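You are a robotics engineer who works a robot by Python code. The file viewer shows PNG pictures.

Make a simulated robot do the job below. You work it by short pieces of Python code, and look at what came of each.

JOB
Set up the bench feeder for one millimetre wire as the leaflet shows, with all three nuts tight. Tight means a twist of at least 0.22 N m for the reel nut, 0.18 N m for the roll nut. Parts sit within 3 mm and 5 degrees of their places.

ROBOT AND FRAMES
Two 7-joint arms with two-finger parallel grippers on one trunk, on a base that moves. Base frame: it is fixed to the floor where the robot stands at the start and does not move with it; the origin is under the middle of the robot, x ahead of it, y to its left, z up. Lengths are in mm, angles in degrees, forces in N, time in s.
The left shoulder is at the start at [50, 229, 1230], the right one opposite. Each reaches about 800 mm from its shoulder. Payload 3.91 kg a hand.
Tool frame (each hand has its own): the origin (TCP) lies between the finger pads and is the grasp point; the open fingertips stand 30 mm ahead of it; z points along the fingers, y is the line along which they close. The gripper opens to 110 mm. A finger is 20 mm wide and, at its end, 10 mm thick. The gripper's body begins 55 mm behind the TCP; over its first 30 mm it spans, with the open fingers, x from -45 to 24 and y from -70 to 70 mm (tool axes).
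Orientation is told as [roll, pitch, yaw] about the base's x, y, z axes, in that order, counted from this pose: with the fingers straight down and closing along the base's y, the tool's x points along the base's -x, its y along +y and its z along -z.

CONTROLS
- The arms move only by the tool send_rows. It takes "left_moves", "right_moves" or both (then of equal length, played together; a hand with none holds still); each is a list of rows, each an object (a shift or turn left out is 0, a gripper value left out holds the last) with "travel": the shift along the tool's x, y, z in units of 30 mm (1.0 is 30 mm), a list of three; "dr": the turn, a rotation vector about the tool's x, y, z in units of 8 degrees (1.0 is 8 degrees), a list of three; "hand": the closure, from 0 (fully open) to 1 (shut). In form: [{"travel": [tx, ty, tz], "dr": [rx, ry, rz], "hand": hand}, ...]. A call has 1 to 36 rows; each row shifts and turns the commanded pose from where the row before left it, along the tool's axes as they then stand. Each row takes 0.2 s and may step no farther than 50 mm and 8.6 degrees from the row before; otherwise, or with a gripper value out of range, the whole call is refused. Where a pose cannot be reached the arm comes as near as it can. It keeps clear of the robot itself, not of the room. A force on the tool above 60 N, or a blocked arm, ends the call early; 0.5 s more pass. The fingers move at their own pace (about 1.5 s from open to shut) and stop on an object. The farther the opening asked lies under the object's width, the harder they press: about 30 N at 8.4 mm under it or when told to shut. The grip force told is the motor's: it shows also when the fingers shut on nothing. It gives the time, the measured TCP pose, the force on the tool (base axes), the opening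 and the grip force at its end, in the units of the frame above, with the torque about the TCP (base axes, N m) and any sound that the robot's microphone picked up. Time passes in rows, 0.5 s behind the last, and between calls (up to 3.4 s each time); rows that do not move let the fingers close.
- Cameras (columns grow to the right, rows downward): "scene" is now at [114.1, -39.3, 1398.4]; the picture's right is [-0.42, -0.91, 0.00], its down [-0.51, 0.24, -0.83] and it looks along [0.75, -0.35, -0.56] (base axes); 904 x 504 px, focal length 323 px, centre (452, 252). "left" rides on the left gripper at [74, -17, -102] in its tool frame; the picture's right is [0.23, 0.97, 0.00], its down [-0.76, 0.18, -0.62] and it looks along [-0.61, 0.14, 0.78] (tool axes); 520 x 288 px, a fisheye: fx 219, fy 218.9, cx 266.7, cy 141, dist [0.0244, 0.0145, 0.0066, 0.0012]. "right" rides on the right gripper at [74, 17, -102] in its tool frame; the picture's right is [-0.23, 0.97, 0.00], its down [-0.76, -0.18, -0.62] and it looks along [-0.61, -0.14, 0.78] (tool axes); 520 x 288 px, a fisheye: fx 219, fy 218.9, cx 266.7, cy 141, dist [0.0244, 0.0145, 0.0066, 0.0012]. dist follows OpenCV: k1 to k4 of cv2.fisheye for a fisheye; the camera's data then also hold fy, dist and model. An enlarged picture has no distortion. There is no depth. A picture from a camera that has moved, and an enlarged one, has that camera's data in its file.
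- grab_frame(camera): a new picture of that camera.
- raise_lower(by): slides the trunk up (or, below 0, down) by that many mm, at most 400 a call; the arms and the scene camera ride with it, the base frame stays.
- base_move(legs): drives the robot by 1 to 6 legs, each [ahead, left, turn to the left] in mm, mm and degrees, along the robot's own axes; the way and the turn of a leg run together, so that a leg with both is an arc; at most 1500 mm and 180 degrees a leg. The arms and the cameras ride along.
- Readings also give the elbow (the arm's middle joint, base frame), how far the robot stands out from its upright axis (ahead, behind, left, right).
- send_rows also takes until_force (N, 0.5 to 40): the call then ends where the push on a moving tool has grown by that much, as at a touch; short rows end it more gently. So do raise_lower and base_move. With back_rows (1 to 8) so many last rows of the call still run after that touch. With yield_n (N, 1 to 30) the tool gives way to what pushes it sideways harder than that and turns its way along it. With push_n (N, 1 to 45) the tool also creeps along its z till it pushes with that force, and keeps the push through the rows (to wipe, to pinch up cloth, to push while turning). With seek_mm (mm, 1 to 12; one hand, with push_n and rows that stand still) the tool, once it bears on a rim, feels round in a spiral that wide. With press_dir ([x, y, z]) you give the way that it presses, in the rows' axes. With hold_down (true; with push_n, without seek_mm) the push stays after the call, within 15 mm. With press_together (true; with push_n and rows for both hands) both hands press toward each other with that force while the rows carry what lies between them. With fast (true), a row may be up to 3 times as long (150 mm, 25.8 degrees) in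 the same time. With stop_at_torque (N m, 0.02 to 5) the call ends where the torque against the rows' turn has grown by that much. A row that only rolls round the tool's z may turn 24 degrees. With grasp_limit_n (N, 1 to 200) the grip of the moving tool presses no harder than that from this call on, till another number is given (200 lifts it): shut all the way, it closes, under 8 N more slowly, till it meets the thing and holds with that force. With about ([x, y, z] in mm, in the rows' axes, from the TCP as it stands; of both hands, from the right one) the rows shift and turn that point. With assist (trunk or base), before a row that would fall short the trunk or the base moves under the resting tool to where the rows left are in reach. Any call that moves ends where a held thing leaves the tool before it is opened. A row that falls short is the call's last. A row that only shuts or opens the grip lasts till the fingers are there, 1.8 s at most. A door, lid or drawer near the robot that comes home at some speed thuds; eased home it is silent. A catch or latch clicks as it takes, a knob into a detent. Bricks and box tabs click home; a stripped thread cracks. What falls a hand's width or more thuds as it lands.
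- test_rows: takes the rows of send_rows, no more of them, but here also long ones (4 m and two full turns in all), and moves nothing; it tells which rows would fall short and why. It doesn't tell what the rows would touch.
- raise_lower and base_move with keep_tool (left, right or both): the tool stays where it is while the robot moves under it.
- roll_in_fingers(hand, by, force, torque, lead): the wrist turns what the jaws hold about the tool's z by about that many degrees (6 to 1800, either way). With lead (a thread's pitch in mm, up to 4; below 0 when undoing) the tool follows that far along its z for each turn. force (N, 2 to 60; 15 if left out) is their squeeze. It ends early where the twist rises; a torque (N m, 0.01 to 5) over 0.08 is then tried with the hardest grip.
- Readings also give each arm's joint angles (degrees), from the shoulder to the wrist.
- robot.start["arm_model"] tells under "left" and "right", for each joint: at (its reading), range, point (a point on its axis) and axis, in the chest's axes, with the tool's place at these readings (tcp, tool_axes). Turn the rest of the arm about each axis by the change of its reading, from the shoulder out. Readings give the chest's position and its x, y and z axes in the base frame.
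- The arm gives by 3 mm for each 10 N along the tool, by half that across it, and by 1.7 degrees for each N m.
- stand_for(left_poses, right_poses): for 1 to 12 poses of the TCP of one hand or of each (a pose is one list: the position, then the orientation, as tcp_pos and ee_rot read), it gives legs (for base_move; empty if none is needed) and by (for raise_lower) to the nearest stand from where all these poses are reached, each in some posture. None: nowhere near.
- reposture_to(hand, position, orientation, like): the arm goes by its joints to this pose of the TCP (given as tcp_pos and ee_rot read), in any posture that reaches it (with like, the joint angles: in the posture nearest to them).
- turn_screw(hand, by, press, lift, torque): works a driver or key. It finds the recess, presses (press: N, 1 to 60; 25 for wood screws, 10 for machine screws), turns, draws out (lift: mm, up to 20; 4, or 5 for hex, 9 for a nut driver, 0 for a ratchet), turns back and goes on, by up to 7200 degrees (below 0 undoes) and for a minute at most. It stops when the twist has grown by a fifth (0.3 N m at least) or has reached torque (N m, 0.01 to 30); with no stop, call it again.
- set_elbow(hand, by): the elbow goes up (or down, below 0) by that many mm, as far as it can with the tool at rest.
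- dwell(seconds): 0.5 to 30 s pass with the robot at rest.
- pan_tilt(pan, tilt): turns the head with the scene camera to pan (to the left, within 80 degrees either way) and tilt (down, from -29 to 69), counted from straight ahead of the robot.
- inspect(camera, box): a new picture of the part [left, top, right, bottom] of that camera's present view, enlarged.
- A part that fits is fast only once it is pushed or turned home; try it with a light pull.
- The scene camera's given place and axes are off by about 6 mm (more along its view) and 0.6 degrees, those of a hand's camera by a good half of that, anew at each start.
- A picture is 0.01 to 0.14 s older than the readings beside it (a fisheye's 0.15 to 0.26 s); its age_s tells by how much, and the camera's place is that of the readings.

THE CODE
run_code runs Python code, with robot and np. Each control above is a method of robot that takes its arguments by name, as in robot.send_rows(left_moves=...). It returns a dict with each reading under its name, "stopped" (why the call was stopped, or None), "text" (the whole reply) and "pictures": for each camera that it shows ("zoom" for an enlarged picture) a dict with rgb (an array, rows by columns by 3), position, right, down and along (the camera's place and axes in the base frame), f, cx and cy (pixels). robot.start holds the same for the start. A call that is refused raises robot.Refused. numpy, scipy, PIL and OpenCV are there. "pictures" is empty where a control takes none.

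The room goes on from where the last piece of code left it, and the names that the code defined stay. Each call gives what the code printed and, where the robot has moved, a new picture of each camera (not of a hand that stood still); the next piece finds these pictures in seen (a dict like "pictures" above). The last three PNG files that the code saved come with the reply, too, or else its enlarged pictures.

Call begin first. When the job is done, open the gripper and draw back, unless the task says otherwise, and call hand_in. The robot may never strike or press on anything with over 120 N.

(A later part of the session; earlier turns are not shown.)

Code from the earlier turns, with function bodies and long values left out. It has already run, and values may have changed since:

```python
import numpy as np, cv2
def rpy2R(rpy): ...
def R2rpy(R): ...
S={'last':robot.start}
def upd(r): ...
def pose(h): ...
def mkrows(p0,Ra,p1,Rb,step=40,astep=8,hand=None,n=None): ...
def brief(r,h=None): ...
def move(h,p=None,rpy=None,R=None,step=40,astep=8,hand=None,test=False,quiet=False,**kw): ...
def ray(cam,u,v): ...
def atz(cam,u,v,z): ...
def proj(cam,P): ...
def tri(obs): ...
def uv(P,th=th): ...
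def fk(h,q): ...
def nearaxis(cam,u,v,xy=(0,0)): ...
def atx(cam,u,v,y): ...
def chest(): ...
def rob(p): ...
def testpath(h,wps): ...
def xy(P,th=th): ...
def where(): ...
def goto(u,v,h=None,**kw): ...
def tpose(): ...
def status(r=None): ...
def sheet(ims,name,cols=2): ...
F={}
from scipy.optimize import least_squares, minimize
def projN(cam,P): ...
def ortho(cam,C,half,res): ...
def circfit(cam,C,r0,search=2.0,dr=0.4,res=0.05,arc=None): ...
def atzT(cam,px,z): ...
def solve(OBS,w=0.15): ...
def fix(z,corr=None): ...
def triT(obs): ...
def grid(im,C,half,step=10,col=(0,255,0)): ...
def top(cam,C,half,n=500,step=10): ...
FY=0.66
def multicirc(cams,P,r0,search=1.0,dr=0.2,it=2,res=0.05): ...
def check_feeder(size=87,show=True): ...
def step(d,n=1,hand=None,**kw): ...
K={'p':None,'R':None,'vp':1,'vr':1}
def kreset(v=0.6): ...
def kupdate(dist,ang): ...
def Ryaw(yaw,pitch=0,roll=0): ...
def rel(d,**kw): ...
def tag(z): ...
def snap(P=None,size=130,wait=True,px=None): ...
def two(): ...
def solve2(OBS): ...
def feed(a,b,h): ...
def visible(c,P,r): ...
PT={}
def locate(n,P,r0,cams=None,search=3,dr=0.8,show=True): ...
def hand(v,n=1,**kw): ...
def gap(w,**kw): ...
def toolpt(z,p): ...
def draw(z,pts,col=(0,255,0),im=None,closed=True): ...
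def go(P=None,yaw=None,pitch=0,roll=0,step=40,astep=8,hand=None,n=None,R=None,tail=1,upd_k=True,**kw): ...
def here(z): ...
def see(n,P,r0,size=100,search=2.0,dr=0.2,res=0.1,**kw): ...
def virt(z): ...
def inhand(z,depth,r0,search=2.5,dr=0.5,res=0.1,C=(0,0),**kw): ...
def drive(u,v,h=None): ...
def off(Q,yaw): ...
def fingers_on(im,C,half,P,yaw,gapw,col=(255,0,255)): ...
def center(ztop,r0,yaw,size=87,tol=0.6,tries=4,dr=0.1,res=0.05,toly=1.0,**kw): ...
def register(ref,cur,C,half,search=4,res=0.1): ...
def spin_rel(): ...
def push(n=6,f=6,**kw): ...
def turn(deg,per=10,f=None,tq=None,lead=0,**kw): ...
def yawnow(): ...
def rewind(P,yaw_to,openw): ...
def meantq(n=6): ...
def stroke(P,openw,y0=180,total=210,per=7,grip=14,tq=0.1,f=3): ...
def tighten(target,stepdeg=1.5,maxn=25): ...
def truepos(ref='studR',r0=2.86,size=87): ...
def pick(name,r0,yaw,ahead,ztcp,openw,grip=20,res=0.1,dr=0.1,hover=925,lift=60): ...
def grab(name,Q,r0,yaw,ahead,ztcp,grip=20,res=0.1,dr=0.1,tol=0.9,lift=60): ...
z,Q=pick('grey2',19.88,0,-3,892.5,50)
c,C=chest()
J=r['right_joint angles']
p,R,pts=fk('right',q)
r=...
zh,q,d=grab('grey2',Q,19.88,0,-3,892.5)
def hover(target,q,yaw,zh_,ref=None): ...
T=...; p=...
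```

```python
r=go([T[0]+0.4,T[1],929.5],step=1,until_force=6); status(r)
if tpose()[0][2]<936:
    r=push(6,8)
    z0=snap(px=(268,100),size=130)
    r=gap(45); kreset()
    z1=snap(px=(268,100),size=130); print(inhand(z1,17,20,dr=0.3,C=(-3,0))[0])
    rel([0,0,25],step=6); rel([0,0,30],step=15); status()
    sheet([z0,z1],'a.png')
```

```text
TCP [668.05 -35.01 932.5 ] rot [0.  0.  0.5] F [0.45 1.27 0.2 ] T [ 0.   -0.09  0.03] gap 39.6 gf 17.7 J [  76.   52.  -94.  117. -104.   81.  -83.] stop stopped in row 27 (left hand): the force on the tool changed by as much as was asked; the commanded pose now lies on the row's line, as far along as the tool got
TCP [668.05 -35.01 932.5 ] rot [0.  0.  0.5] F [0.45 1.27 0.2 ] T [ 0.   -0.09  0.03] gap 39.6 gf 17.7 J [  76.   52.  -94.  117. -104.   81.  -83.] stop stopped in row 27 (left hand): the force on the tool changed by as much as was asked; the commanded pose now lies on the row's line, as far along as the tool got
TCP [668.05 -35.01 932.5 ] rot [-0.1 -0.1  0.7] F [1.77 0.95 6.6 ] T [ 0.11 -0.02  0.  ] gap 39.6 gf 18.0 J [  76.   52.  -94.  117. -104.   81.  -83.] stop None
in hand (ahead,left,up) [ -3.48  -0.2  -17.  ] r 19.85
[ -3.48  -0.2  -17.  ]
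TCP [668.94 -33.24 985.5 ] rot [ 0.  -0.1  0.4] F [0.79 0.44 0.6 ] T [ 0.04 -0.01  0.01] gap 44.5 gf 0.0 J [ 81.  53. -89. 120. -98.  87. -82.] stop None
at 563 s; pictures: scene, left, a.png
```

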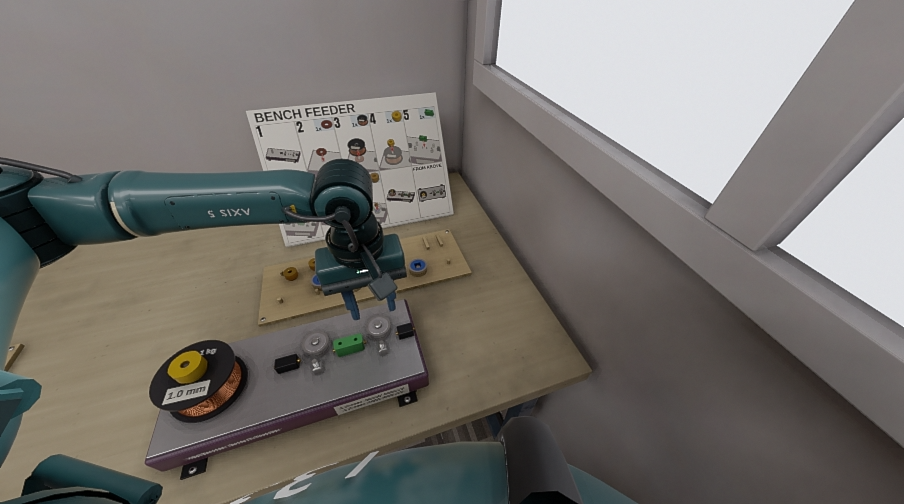

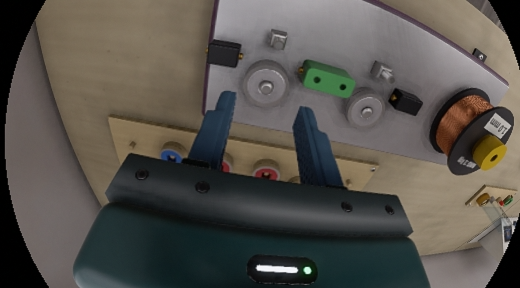

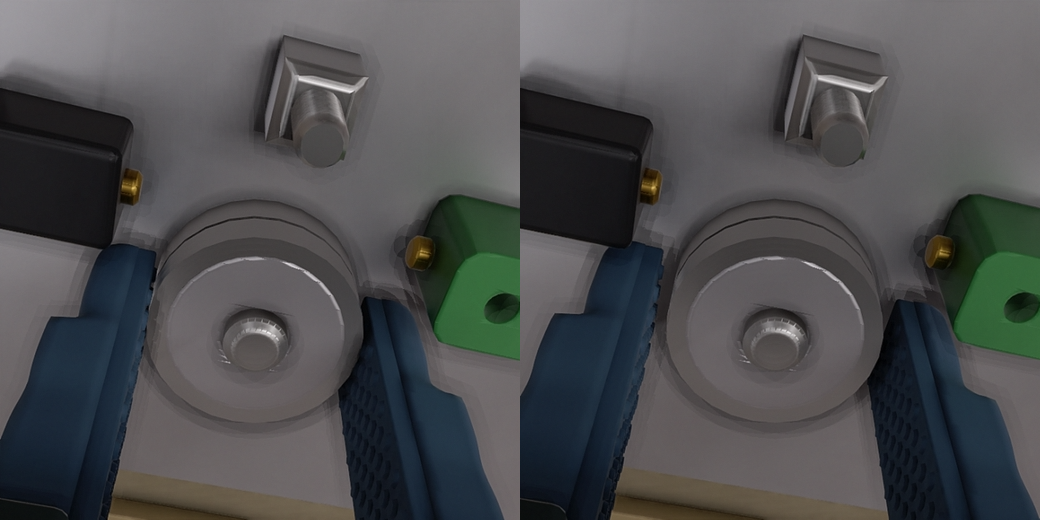

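```python
def squarefit(cam,C,s0=7.2,res=0.05):
    half=12; im=ortho(cam,C,half,res); n=im.shape[0]
    g=cv2.GaussianBlur(im.astype(np.float32),(0,0),2)
    gx=cv2.Sobel(g,cv2.CV_32F,1,0); gy=cv2.Sobel(g,cv2.CV_32F,0,1)
    t=np.linspace(-0.85,0.85,30)
    def pts(p):
        X=[];Y=[];NX=[];NY=[]
        for k in range(4):
            a=np.radians(-p[2]+90*k); nx,ny=np.cos(a),np.sin(a)
            X.append(p[0]+p[3]*(nx-t*ny)); Y.append(p[1]+p[3]*(ny+t*nx)); NX.append(nx+0*t); NY.append(ny+0*t)
        return [np.array(v) for v in (X,Y,NX,NY)]
    def sc(p):
        X,Y,NX,NY=pts(p); X=((n-1)/2+X/res).astype(np.float32); Y=((n-1)/2+Y/res).astype(np.float32)
        d=cv2.remap(gx,X,Y,1)*NX[...,None]+cv2.remap(gy,X,Y,1)*NY[...,None]
        return np.sqrt(np.linalg.norm(d,axis=-1)+1).mean()
    best=max(([0,0,a,s] for a in np.arange(-12,12.1,0.5) for s in np.arange(s0-0.6,s0+0.61,0.1)),key=sc)
    p=minimize(lambda p:-sc(p),best,method='Nelder-Mead',options=dict(initial_simplex=np.array(best)+np.vstack([np.zeros(4),np.diag([.1,.1,.5,.1])]))).x
    X,Y,_,_=pts(p); vis=im.copy()
    for x,y in zip(X.ravel()[::3],Y.ravel()[::3]): cv2.circle(vis,(int((n-1)/2+x/res),int((n-1)/2+y/res)),1,(0,255,0),-1)
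    print('square: angle',round(p[2],2),'side',round(2*p[3],2),'centre off',-p[1],-p[0]); return p[2],vis
go([760,-90,995],0,step=30)
z,Q=pick('blue2',16.45,0,3,892.5,50); status()
ang,vis=squarefit(z,Q)
C=[Q[0],Q[1],875]
sheet([z,fingers_on(top(z,C,55,n=520),C,55,Q-[3,0,0],0,50),vis],'a.png',cols=3)
```

```text
blue2 seen [ 821.18 -137.26  875.1 ] diff [-0.55 -0.49] r 16.44 | tcp [ 818.47 -136.2   923.75] cmd [ 818.83 -136.64  924.74]
TCP [ 819.   -136.04  923.5 ] rot [-0.2 -0.2  0.1] F [-0.37 -0.15  0.  ] T [0.01 0.03 0.01] gap 49.5 gf 0.1 J [  77.   28.  -89.   68.  -99.   81. -110.] stop None
square: angle 0.54 side 14.0 centre off 0.08023443082198872 0.06165104452185731
at 567 s; pictures: scene, left, a.png
```

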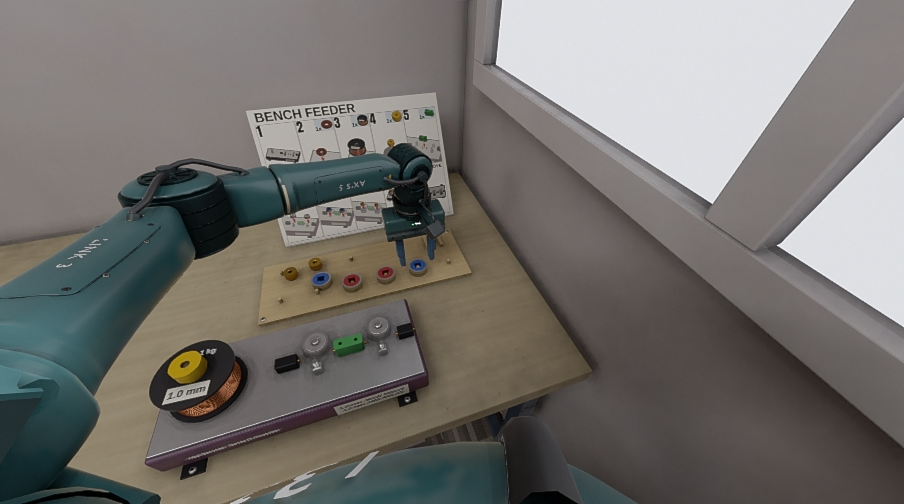

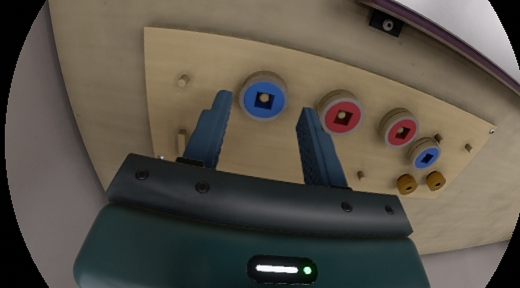

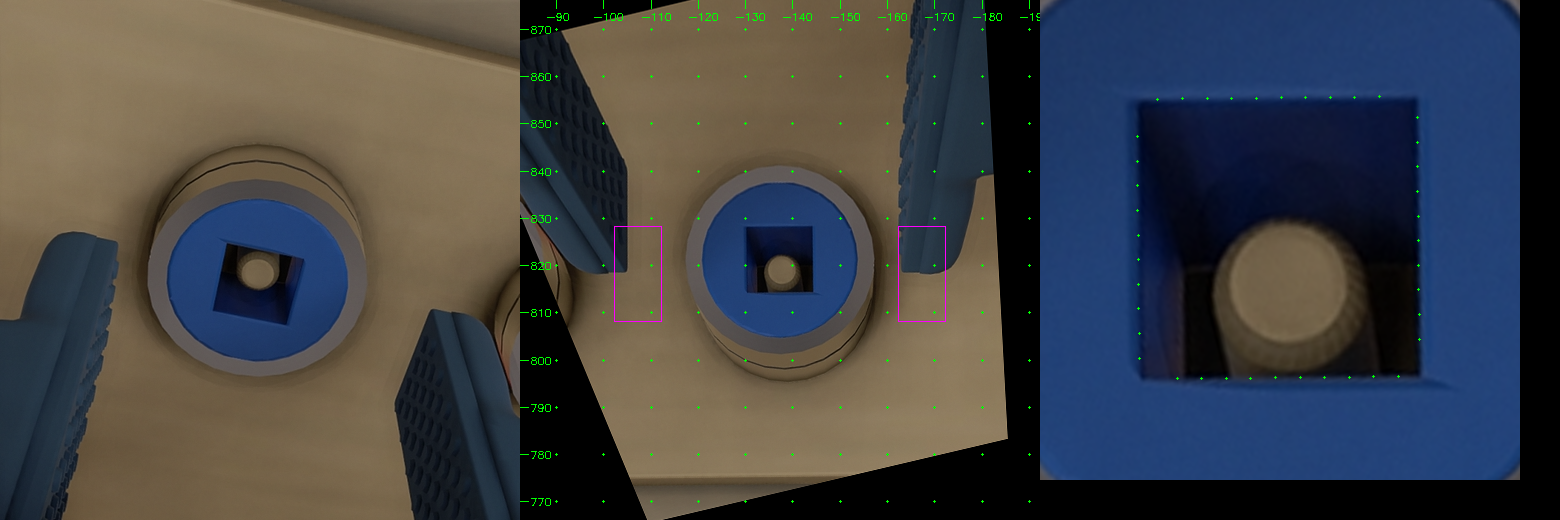

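```python
zh,q,d=grab('blue2',Q,16.45,0.5,3,892.5)
def depthfix(zh,q,d,r_true=16.45):
    Q1,rr,_,_=circfit(virt(zh),[q[0],q[1],-d],r_true,search=1,dr=0.2,res=0.08)
    d2=(d+106.1)*r_true/rr-106.1
    Q2,r2,_,_=circfit(virt(zh),[q[0],q[1],-d2],r_true,search=2,dr=0.1,res=0.08)
    print('depth',d,'->',d2,Q1,Q2,r2); return (Q1+2*Q2)/3
if zh is not None:
    q=depthfix(zh,q,d); d=-q[2]
    a,vis=squarefit(virt(zh),q)
    YB=FY-a
    go([740,-90,995],YB,step=30)
    T=hover(F['studR']-[0.4,0,0],q,YB,967); status()
    p,z,vv=truepos('gR',2.97); print('by guide hole',p,'target',T,'cmd',K['p'])
    z2=snap(px=(280,110),size=150)
    sheet([zh,z2,cv2.resize(vv,(520,520))],'a.png',cols=3)
```

```text
TCP [ 818.33 -137.29  891.3 ] rot [ 0.  -0.2  0. ] F [ 0.08 -0.18 -0.3 ] T [ 0.02 -0.   -0.01] gap 49.5 gf 0.1 J [  75.   27.  -90.   64. -100.   78. -111.] stop None
in hand (ahead,left,up) [  1.85  -0.29 -16.43] r 16.34
in hand (ahead,left,up) [  3.69  -0.3  -16.95] r 16.4
TCP [ 817.05 -137.6   892.4 ] rot [-0.1 -0.2  0.4] F [ 0.51 -0.44 -0.2 ] T [-0.01  0.04 -0.03] gap 39.7 gf 17.8 J [  75.   27.  -90.   65. -100.   78. -110.] stop None
TCP [ 807.45 -137.14  972.6 ] rot [-0.2 -0.2  0.4] F [ 0.86 -0.51 -1.4 ] T [ 0.01  0.04 -0.01] gap 39.7 gf 17.4 J [  82.   30.  -88.   74.  -97.   86. -106.] stop None
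in hand (ahead,left,up) [  3.59  -0.13 -16.84] r 16.38
depth 16.83717924907978 -> 17.36123063158611 [  3.59  -0.12 -16.84] [  3.95  -0.06 -17.36] 16.448175215405243
square: angle 0.35 side 14.0 centre off 0.09579713827961592 0.03535289458672518
TCP [620.6  -34.64 965.9 ] rot [-0.2 -0.1  0. ] F [-0.75  0.23 -1.8 ] T [-0.03 -0.   -0.01] gap 39.7 gf 17.6 J [  78.   52.  -91.  127. -102.   86.  -74.] stop None
by guide hole [623.59 -36.55 966.73] target [620.58 -34.15   0.  ] cmd [620.58 -34.24 966.8 ]
at 580 s; pictures: scene, left, a.png
```

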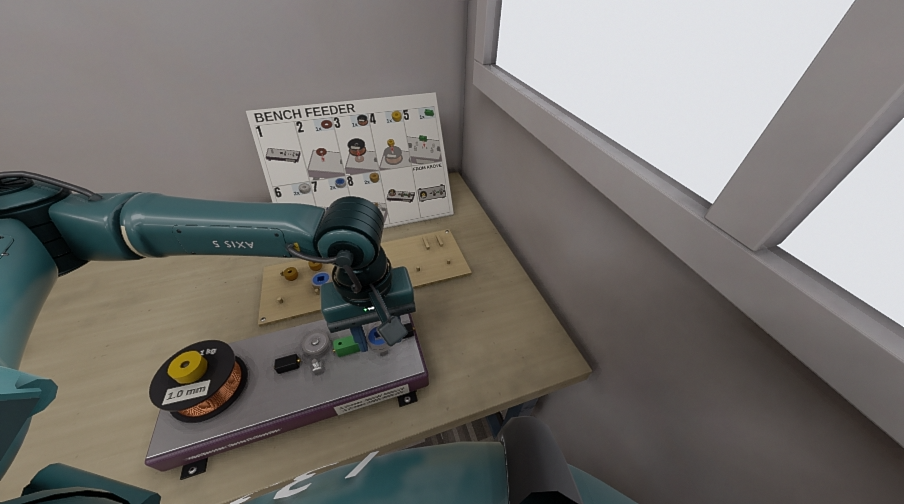

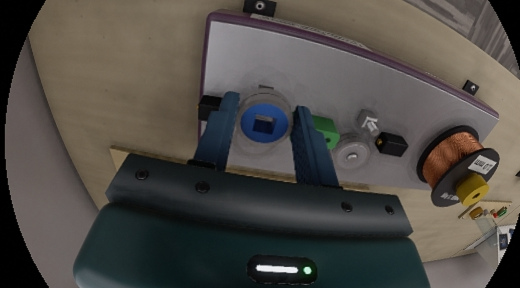

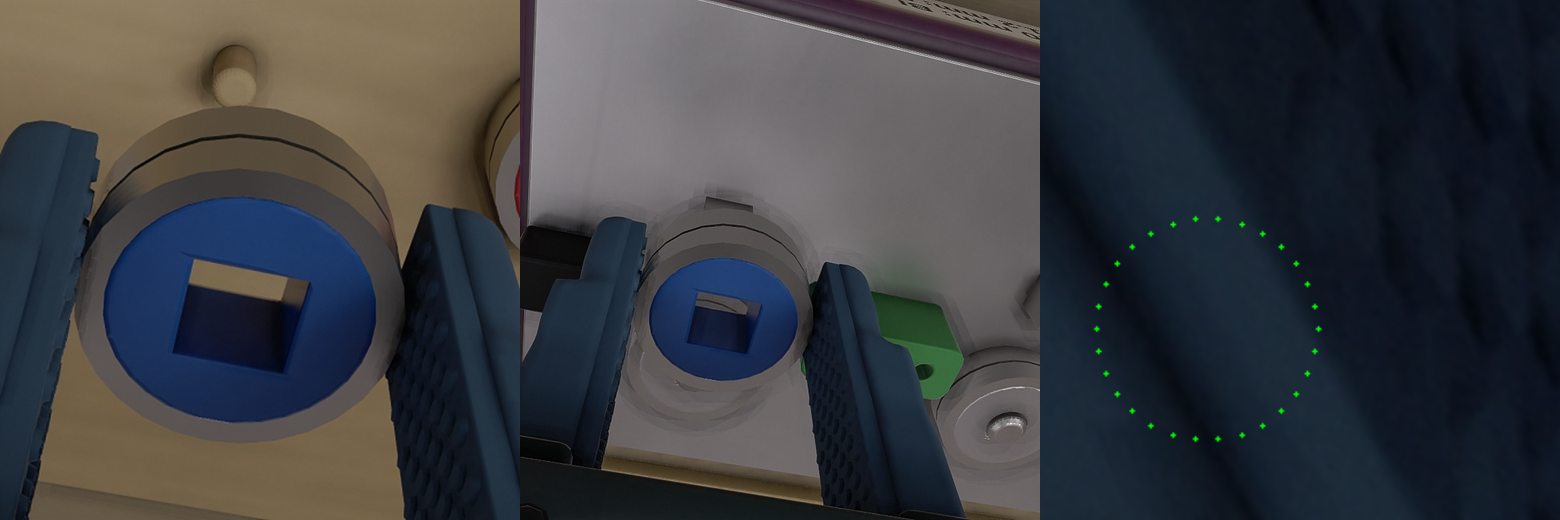

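```python
r=go([T[0],T[1],951.5],step=1.5,until_force=5); status(r)
z=snap(px=(268,118),size=87)
Qs,vv=inhand(z,here(z)[2]-F['studR'][2],2.86,dr=0,res=0.05,C=(q[0],0)); print('stud minus roll',Qs[:2]-q[:2],here(z))
sheet([z,cv2.resize(vv,(520,520))],'a.png')
```

```text
TCP [620.9  -31.71 950.9 ] rot [-0.1  0.   0. ] F [ 0.4  0.6 -1.7] T [ 0.02  0.02 -0.02] gap 39.7 gf 18.0 J [  78.   52.  -94.  127. -104.   84.  -74.] stop None
in hand (ahead,left,up) [  3.58  -2.22 -21.71] r 2.86
stud minus roll [-0.25 -2.14] [620.99 -32.24 950.81]
at 583 s; pictures: scene, left, a.png
```

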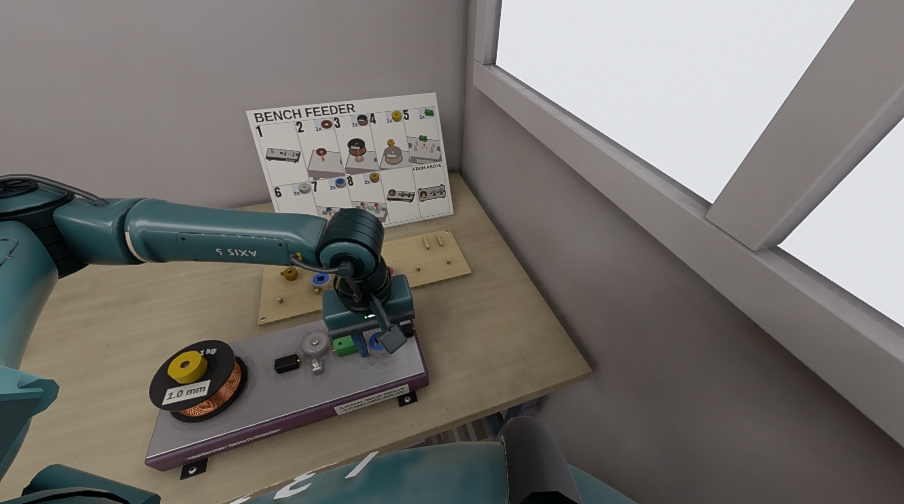

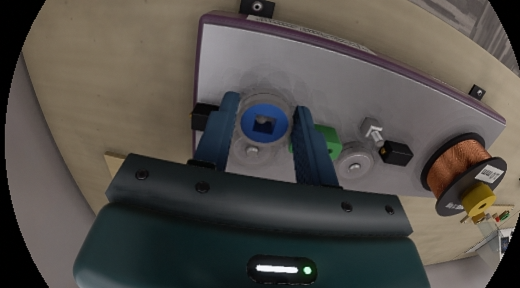

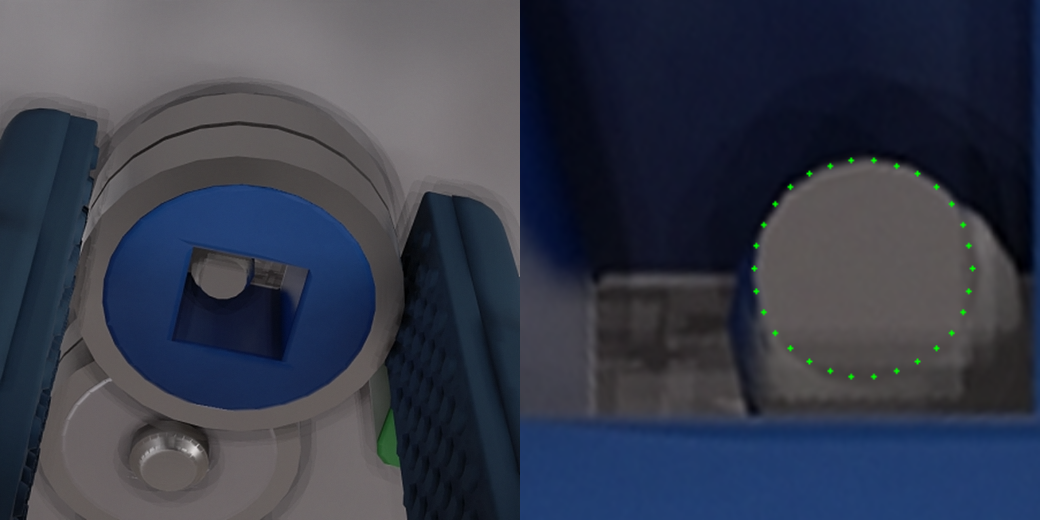

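```python
def stud_err(ref,q,yaw,size=87):
    z=snap(px=(268,118),size=size)
    Qs,vv=inhand(z,here(z)[2]-F[ref][2],2.86,dr=0,res=0.05,C=(q[0],0),search=3); e=off(Qs[:2]-q[:2],yaw); print('stud minus roll',e[:2],here(z),K['p']); return e,z,vv
rel([-0.4,-0.9,0],upd_k=False); e,z,vv=stud_err('studR',q,YB)
if abs(e[1])>1.2 or e[0]<-0.5:
    rel((e-[0.4,0,0])*0.5,upd_k=False); e,z,vv=stud_err('studR',q,YB)
r=go([K['p'][0],K['p'][1],929.5],step=1,until_force=6); status(r)
e,z,vv=stud_err('studR',q,YB,110); status()
sheet([z,cv2.resize(vv,(520,520))],'a.png')
```

```text
in hand (ahead,left,up) [  3.88  -1.27 -21.25] r 2.86
stud minus roll [ 0.06 -1.19] [620.32 -33.83 950.35] [620.23 -34.66 951.4 ]
TCP [620.2  -33.94 932.  ] rot [-0.1 -0.1  0. ] F [0.03 0.45 1.3 ] T [-0.03 -0.03  0.01] gap 39.7 gf 17.5 J [  75.   51.  -95.  125. -107.   82.  -74.] stop stopped in row 21 (left hand): the force on the tool changed by as much as was asked; the commanded pose now lies on the row's line, as far along as the tool got
TCP [620.2  -33.94 932.  ] rot [-0.1 -0.1  0. ] F [0.03 0.45 1.3 ] T [-0.03 -0.03  0.01] gap 39.7 gf 17.5 J [  75.   51.  -95.  125. -107.   82.  -74.] stop stopped in row 21 (left hand): the force on the tool changed by as much as was asked; the commanded pose now lies on the row's line, as far along as the tool got
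in hand (ahead,left,up) [ 3.7  -0.39 -3.24] r 2.86
stud minus roll [-0.13 -0.32] [619.97 -34.53 932.35] [620.23 -34.66 932.  ]
TCP [620.2  -33.94 932.  ] rot [-0.1 -0.1  0. ] F [ 0.79 -0.86  1.7 ] T [-0.05 -0.02  0.01] gap 39.7 gf 17.9 J [  75.   51.  -95.  125. -107.   82.  -74.] stop None
at 589 s; pictures: scene, left, a.png
```

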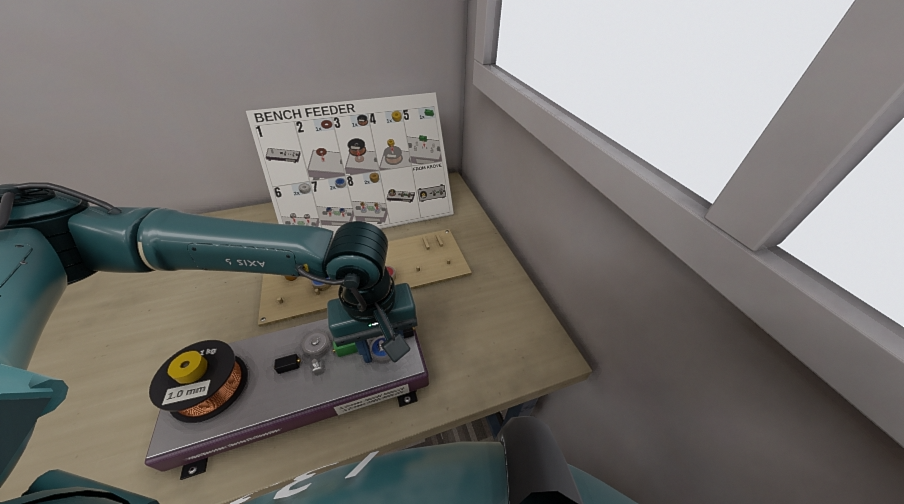

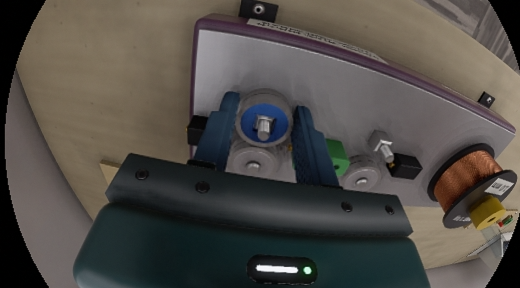

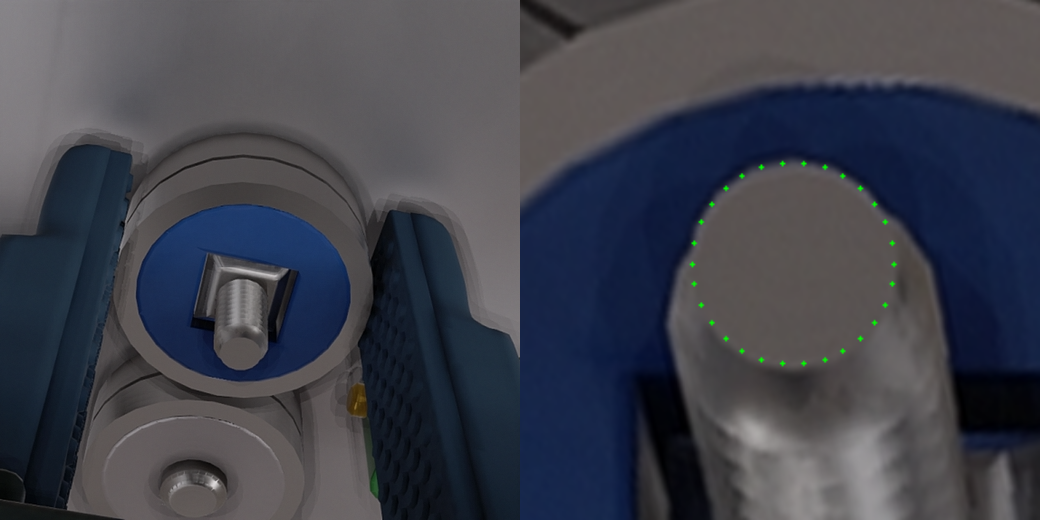

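```python
r=push(6,8)
r=gap(45); kreset()
rel([0,0,28],step=6); rel([0,0,35],step=15); status()
zr=snap([640,-34,916],130)
go([720,30,1020],0,step=30)
drive(175,35,-30)
r=upd(robot.pan_tilt(pan=22,tilt=44))
z,Q=pick('blue1',16.45,-3,3,892.5,49); status()
ang,vis=squarefit(z,Q)
C=[Q[0],Q[1],872]
sheet([zr,z,fingers_on(top(z,C,55,n=520),C,55,Q-[3,0,0],ang,49)],'a.png',cols=3)
```

```text
TCP [620.07 -33.89 931.9 ] rot [ 0.  -0.4  0.1] F [2.15 0.03 7.7 ] T [ 0.04 -0.05  0.  ] gap 39.7 gf 17.3 J [  75.   51.  -95.  125. -107.   82.  -74.] stop None
TCP [620.59 -30.97 993.7 ] rot [-0.1  0.  -0.1] F [-0.46 -0.19 -0.8 ] T [-0.04  0.01 -0.01] gap 44.8 gf 0.0 J [ 82.  52. -89. 129. -98.  88. -74.] stop None
at [175.54  34.29 -29.8 ] None [447.0, 341.0, 565.0, 442.0]
blue1 seen [843.17  62.63 874.4 ] diff [0.85 0.06] r 16.6 | tcp [839.19  63.34 924.89] cmd [838.79  63.33 924.68]
TCP [839.64  62.91 925.2 ] rot [-0.1 -0.1 -2.7] F [-0.07 -0.35 -0.5 ] T [-0.    0.03  0.  ] gap 48.8 gf 0.0 J [  76.   45.  -86.   64.  -96.   80. -134.] stop None
square: angle -3.25 side 14.13 centre off 0.08593127583324774 0.03616225950130553
at 603 s; pictures: scene, right, left, a.png
```

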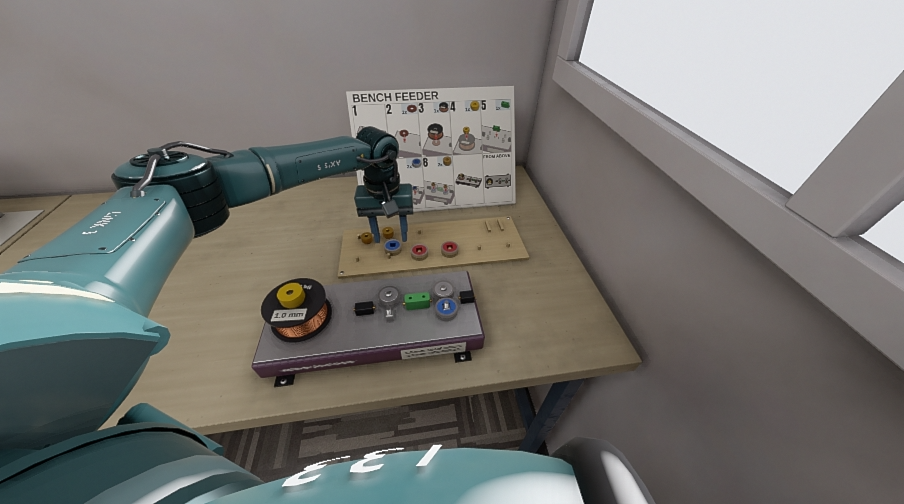

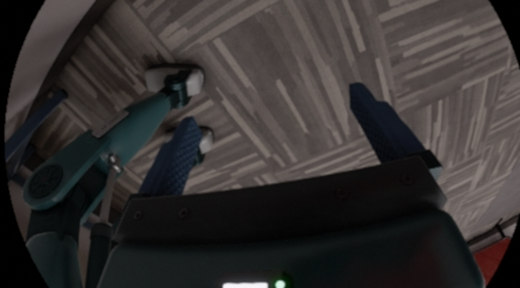

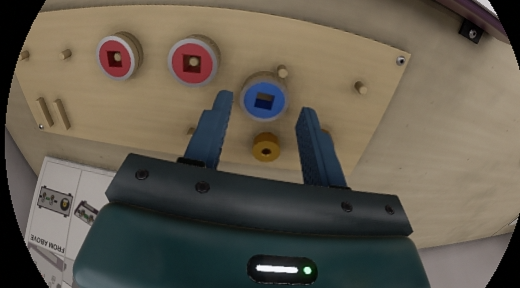

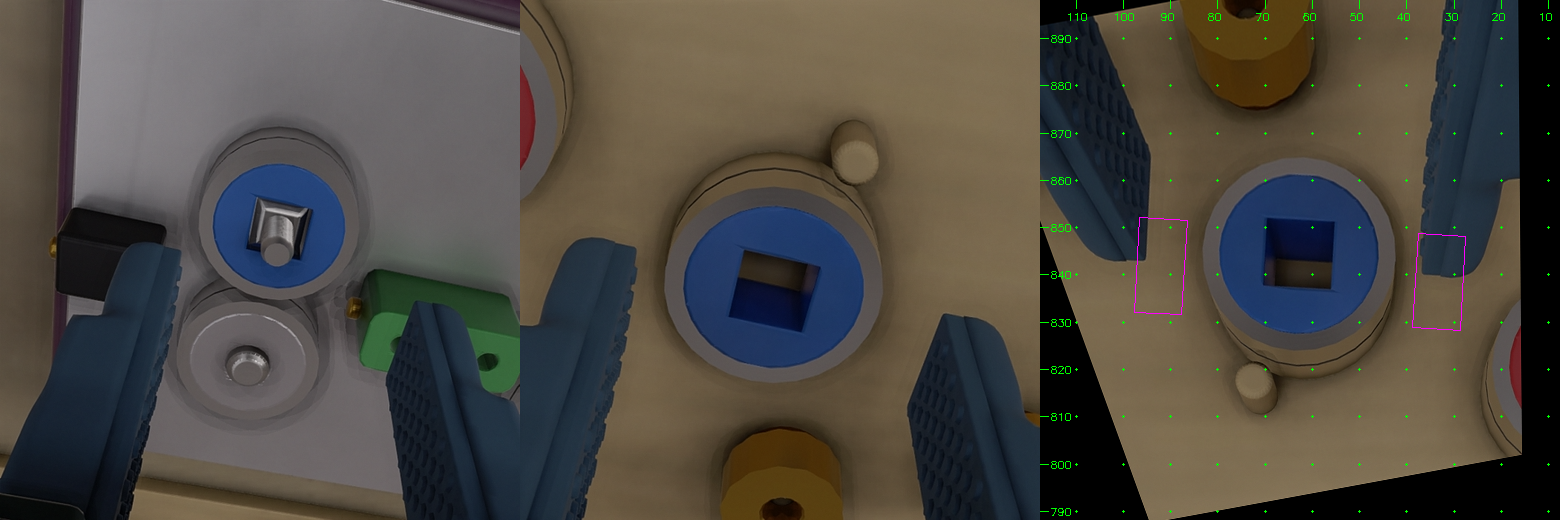

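```python
PT['blue1'][2]=875.1; Q=np.array([842.6,62.6,875.1])
zh,q,d=grab('blue1',Q,16.45,-3.2,3,892.5)
if zh is not None:
    q=depthfix(zh,q,d); d=-q[2]
    a,vis=squarefit(virt(zh),q)
    YB=FY-a
    go([740,62,1000],YB,step=30)
    T=hover(F['studL']-[0.4,0,0],q,YB,967); status()
    r=go([T[0],T[1],951.8],step=1.5,until_force=5); status(r)
    e,z,vv=stud_err('studL',q,YB)
    sheet([zh,z,cv2.resize(vv,(520,520))],'a.png',cols=3)
```

```text
TCP [841.56  62.19 893.  ] rot [-0.1 -0.2 -3.2] F [-0.33 -0.25  0.  ] T [-0.03 -0.01 -0.01] gap 48.8 gf 0.0 J [  73.   43.  -87.   60.  -97.   77. -136.] stop None
in hand (ahead,left,up) [  1.    -0.54 -17.59] r 16.29
in hand (ahead,left,up) [  2.35   0.29 -17.78] r 16.34
TCP [839.39  61.94 893.6 ] rot [-0.2 -0.2 -3.2] F [-0.22 -0.52 -1.  ] T [-0.01 -0.02  0.  ] gap 40.0 gf 17.4 J [  73.   43.  -87.   61.  -97.   76. -135.] stop None
TCP [827.58  64.84 973.9 ] rot [-0.1 -0.2 -3.1] F [-0.26  0.11 -1.2 ] T [-0.01 -0.    0.03] gap 40.0 gf 17.5 J [  81.   48.  -86.   71.  -95.   85. -131.] stop None
in hand (ahead,left,up) [  2.34  -0.18 -17.78] r 16.33
depth 17.775610306098656 -> 18.635429080514314 [  2.33  -0.17 -17.78] [  2.89  -0.05 -18.64] 16.452425560100508
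square: angle 0.0 side 13.95 centre off 0.0999111830764643 8.243686133364622e-05
TCP [619.85  65.93 969.2 ] rot [0.1 0.  0.3] F [-0.03 -0.98 -1.8 ] T [-0.01  0.03  0.01] gap 40.0 gf 17.5 J [  76.   63.  -88.  123. -100.   85.  -90.] stop None
TCP [622.05  65.32 950.6 ] rot [0.2 0.1 0.7] F [ 1.4 -0.5 -1.3] T [ 0.   -0.01  0.01] gap 40.0 gf 17.6 J [  75.   63.  -89.  122. -102.   83.  -90.] stop None
in hand (ahead,left,up) [  2.17  -0.99 -21.76] r 2.86
stud minus roll [-0.53 -0.9 ] [621.46  66.03 951.  ] [620.78  65.45 951.61]
at 619 s; pictures: scene, left, a.png
```

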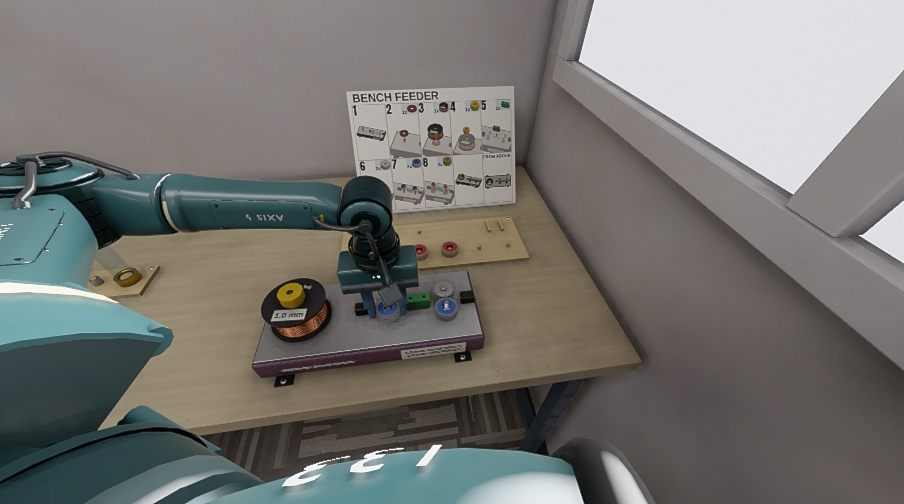

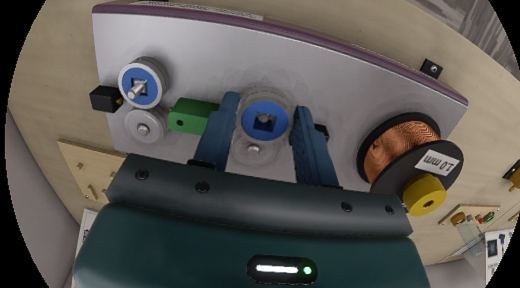

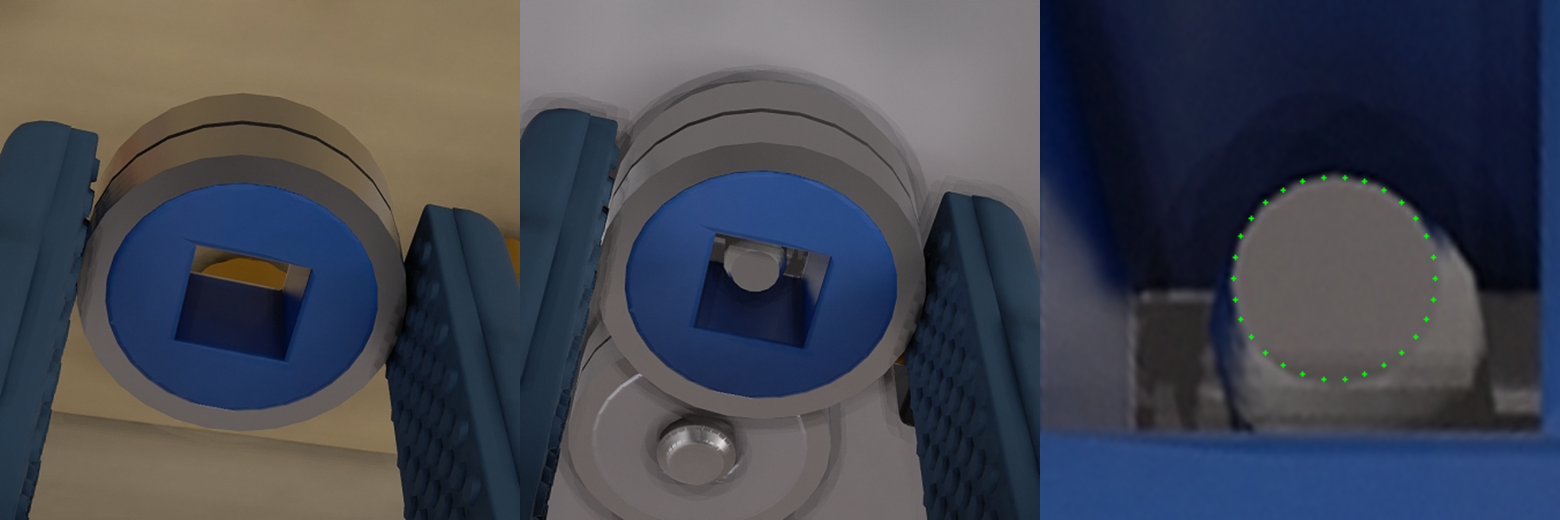

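```python
rel([-0.7,-0.4,0],upd_k=False)
r=go([K['p'][0],K['p'][1],930.5],step=1,until_force=6); status(r)
e,z,vv=stud_err('studL',q,YB,110); status()
if tpose()[0][2]<936:
    r=push(6,8)
    r=gap(45); kreset()
    rel([0,0,28],step=6); rel([0,0,35],step=15); status()
    zr=snap([640,65,916],130)
    sheet([z,zr],'a.png')
```

```text
TCP [620.78  66.31 934.5 ] rot [0.2 0.  0.7] F [0.16 0.39 0.8 ] T [-0.04 -0.02  0.02] gap 40.0 gf 17.5 J [  72.   62.  -90.  121. -105.   81.  -90.] stop stopped in row 22 (left hand): the force on the tool changed by as much as was asked; the commanded pose now lies on the row's line, as far along as the tool got
TCP [620.78  66.31 934.5 ] rot [0.2 0.  0.7] F [0.16 0.39 0.8 ] T [-0.04 -0.02  0.02] gap 40.0 gf 17.5 J [  72.   62.  -90.  121. -105.   81.  -90.] stop stopped in row 22 (left hand): the force on the tool changed by as much as was asked; the commanded pose now lies on the row's line, as far along as the tool got
in hand (ahead,left,up) [ 3.25 -0.46 -5.36] r 2.86
stud minus roll [ 0.55 -0.37] [620.36  65.73 934.6 ] [620.08  65.05 934.5 ]
TCP [620.78  66.31 934.5 ] rot [0.2 0.  0.7] F [-0.11  0.28 -0.4 ] T [-0.01 -0.    0.03] gap 40.0 gf 18.3 J [  72.   62.  -90.  121. -105.   81.  -90.] stop None
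TCP [620.78  66.31 934.4 ] rot [-0.1 -0.2  0.7] F [0.21 1.06 4.7 ] T [-0.02 -0.05 -0.02] gap 40.0 gf 17.8 J [  72.   62.  -90.  121. -105.   81.  -90.] stop None
TCP [619.86  64.09 995.9 ] rot [ 0.  -0.1  0.8] F [ 0.72  0.08 -0.4 ] T [-0.02 -0.01 -0.01] gap 44.4 gf 0.1 J [ 78.  64. -85. 124. -97.  89. -89.] stop None
at 631 s; pictures: scene, left, a.png
```

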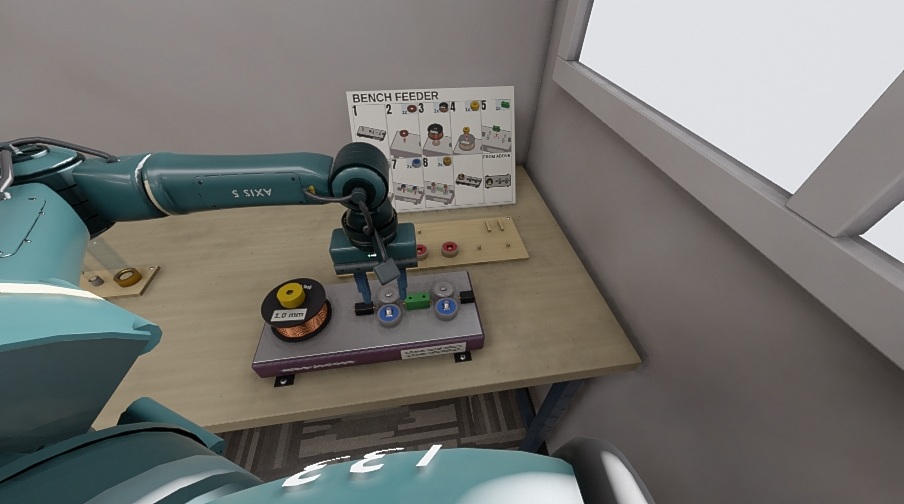

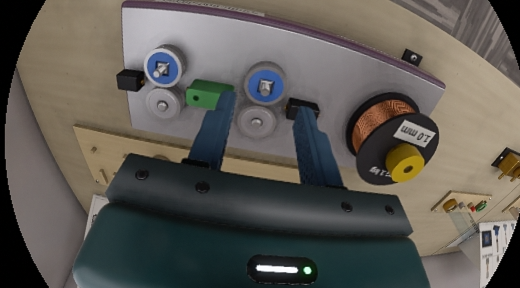

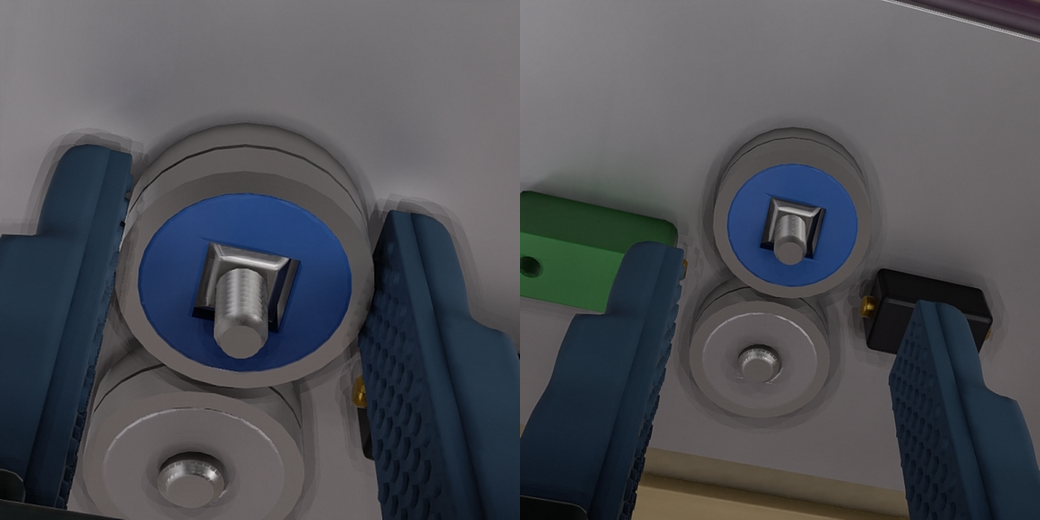

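```python
go([740,90,1010],57,step=30)
z,Q=pick('nut1',4.45,57,0,897,39,res=0.05); status()
C=[Q[0],Q[1],875.5]
sheet([z,fingers_on(top(z,C,45,n=520),C,45,Q,57,39)],'a.png',cols=2)
```

```text
nut1 seen [880.42 124.35 875.46] diff [0.21 1.15] r 4.47 | tcp [880.78 122.8  923.72] cmd [880.31 122.91 924.44]
TCP [880.67 122.22 923.2 ] rot [ 0.1 -0.1 56.8] F [ 0.15 -0.37 -0.6 ] T [-0.01 -0.04  0.  ] gap 38.7 gf 0.0 J [ 75.  46. -84.  52. -96.  80. -88.] stop None
at 636 s; pictures: scene, left, a.png
```

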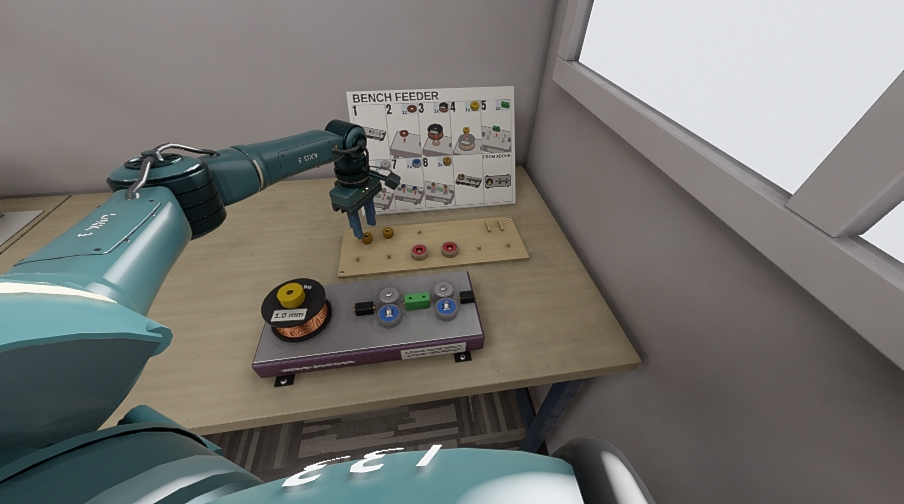

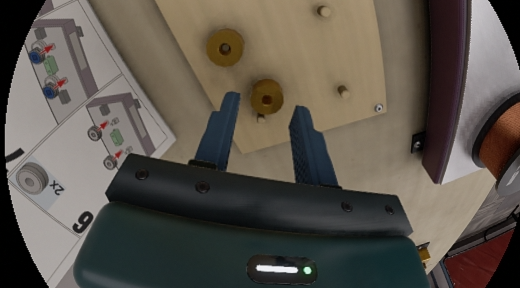

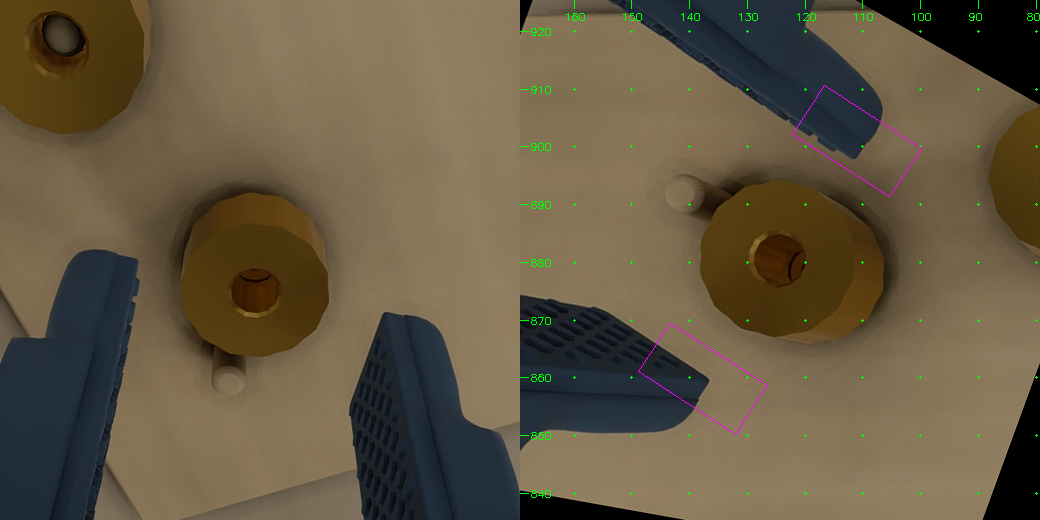

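```python
zh,q,d=grab('nut1',np.array([880.3,123.8,875.46]),4.45,57,0,896.6,grip=25,res=0.05,tol=0.6)
if zh is not None:
    q2,_=inhand(zh,d-0.5,13.2,dr=0.4,res=0.08); qn=(q[:2]+q2[:2])/2; print(qn,d)
    go([740,70,1020],120,step=30); go([650,65,1010],190,step=30)
    T=np.r_[F['studL'][:2],0]-off(qn,190)
    go([T[0]-24,T[1]-4,976],190,step=12)
    zref,Qs,v1=see('studL',F['studL'],2.86,size=110,dr=0.05,res=0.05)
    Qp,rr,_,v2=circfit(zref,F['postL'],3.45,search=2,dr=0); print('post',Qp-F['postL'])
    status()
    sheet([zh,zref,cv2.resize(v1,(520,520))],'a.png',cols=3)
```

```text
TCP [881.48 125.48 894.8 ] rot [ 0.1 -0.1 56.8] F [ 0.18  0.08 -0.3 ] T [-0.    0.03 -0.01] gap 38.7 gf 0.0 J [ 72.  44. -84.  48. -96.  77. -89.] stop None
in hand (ahead,left,up) [ -0.57   0.39 -19.83] r 4.36
TCP [881.6  125.96 895.1 ] rot [-0.1  0.2 57.1] F [-0.65 -0.27  0.8 ] T [-0.02 -0.04  0.02] gap 25.6 gf 22.6 J [ 72.  44. -83.  48. -95.  77. -89.] stop None
TCP [871.27 125.04 973.4 ] rot [-0.1  0.3 57.1] F [ 0.35  0.47 -0.1 ] T [-0.01  0.04  0.02] gap 25.6 gf 22.2 J [ 79.  50. -82.  60. -95.  86. -84.] stop None
in hand (ahead,left,up) [ -1.05   0.08 -19.9 ] r 4.36
in hand (ahead,left,up) [ -0.99   0.07 -19.4 ] r 13.43
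[-1.02  0.07] 19.899347161072228
studL seen [623.06  65.05 929.24] diff [-0.58 -0.36] r 2.92 | tcp [598.23  62.64 974.82] cmd [598.57  61.62 975.62]
post [-0.56 -0.58  0.  ]
TCP [598.33  62.75 974.  ] rot [  0.1  -0.1 189.8] F [-0.22  0.02 -1.1 ] T [ 0.07 -0.01  0.01] gap 25.6 gf 22.6 J [  73.   63.  -84.  127. -101.   88.  104.] stop None
at 650 s; pictures: scene, left, a.png
```

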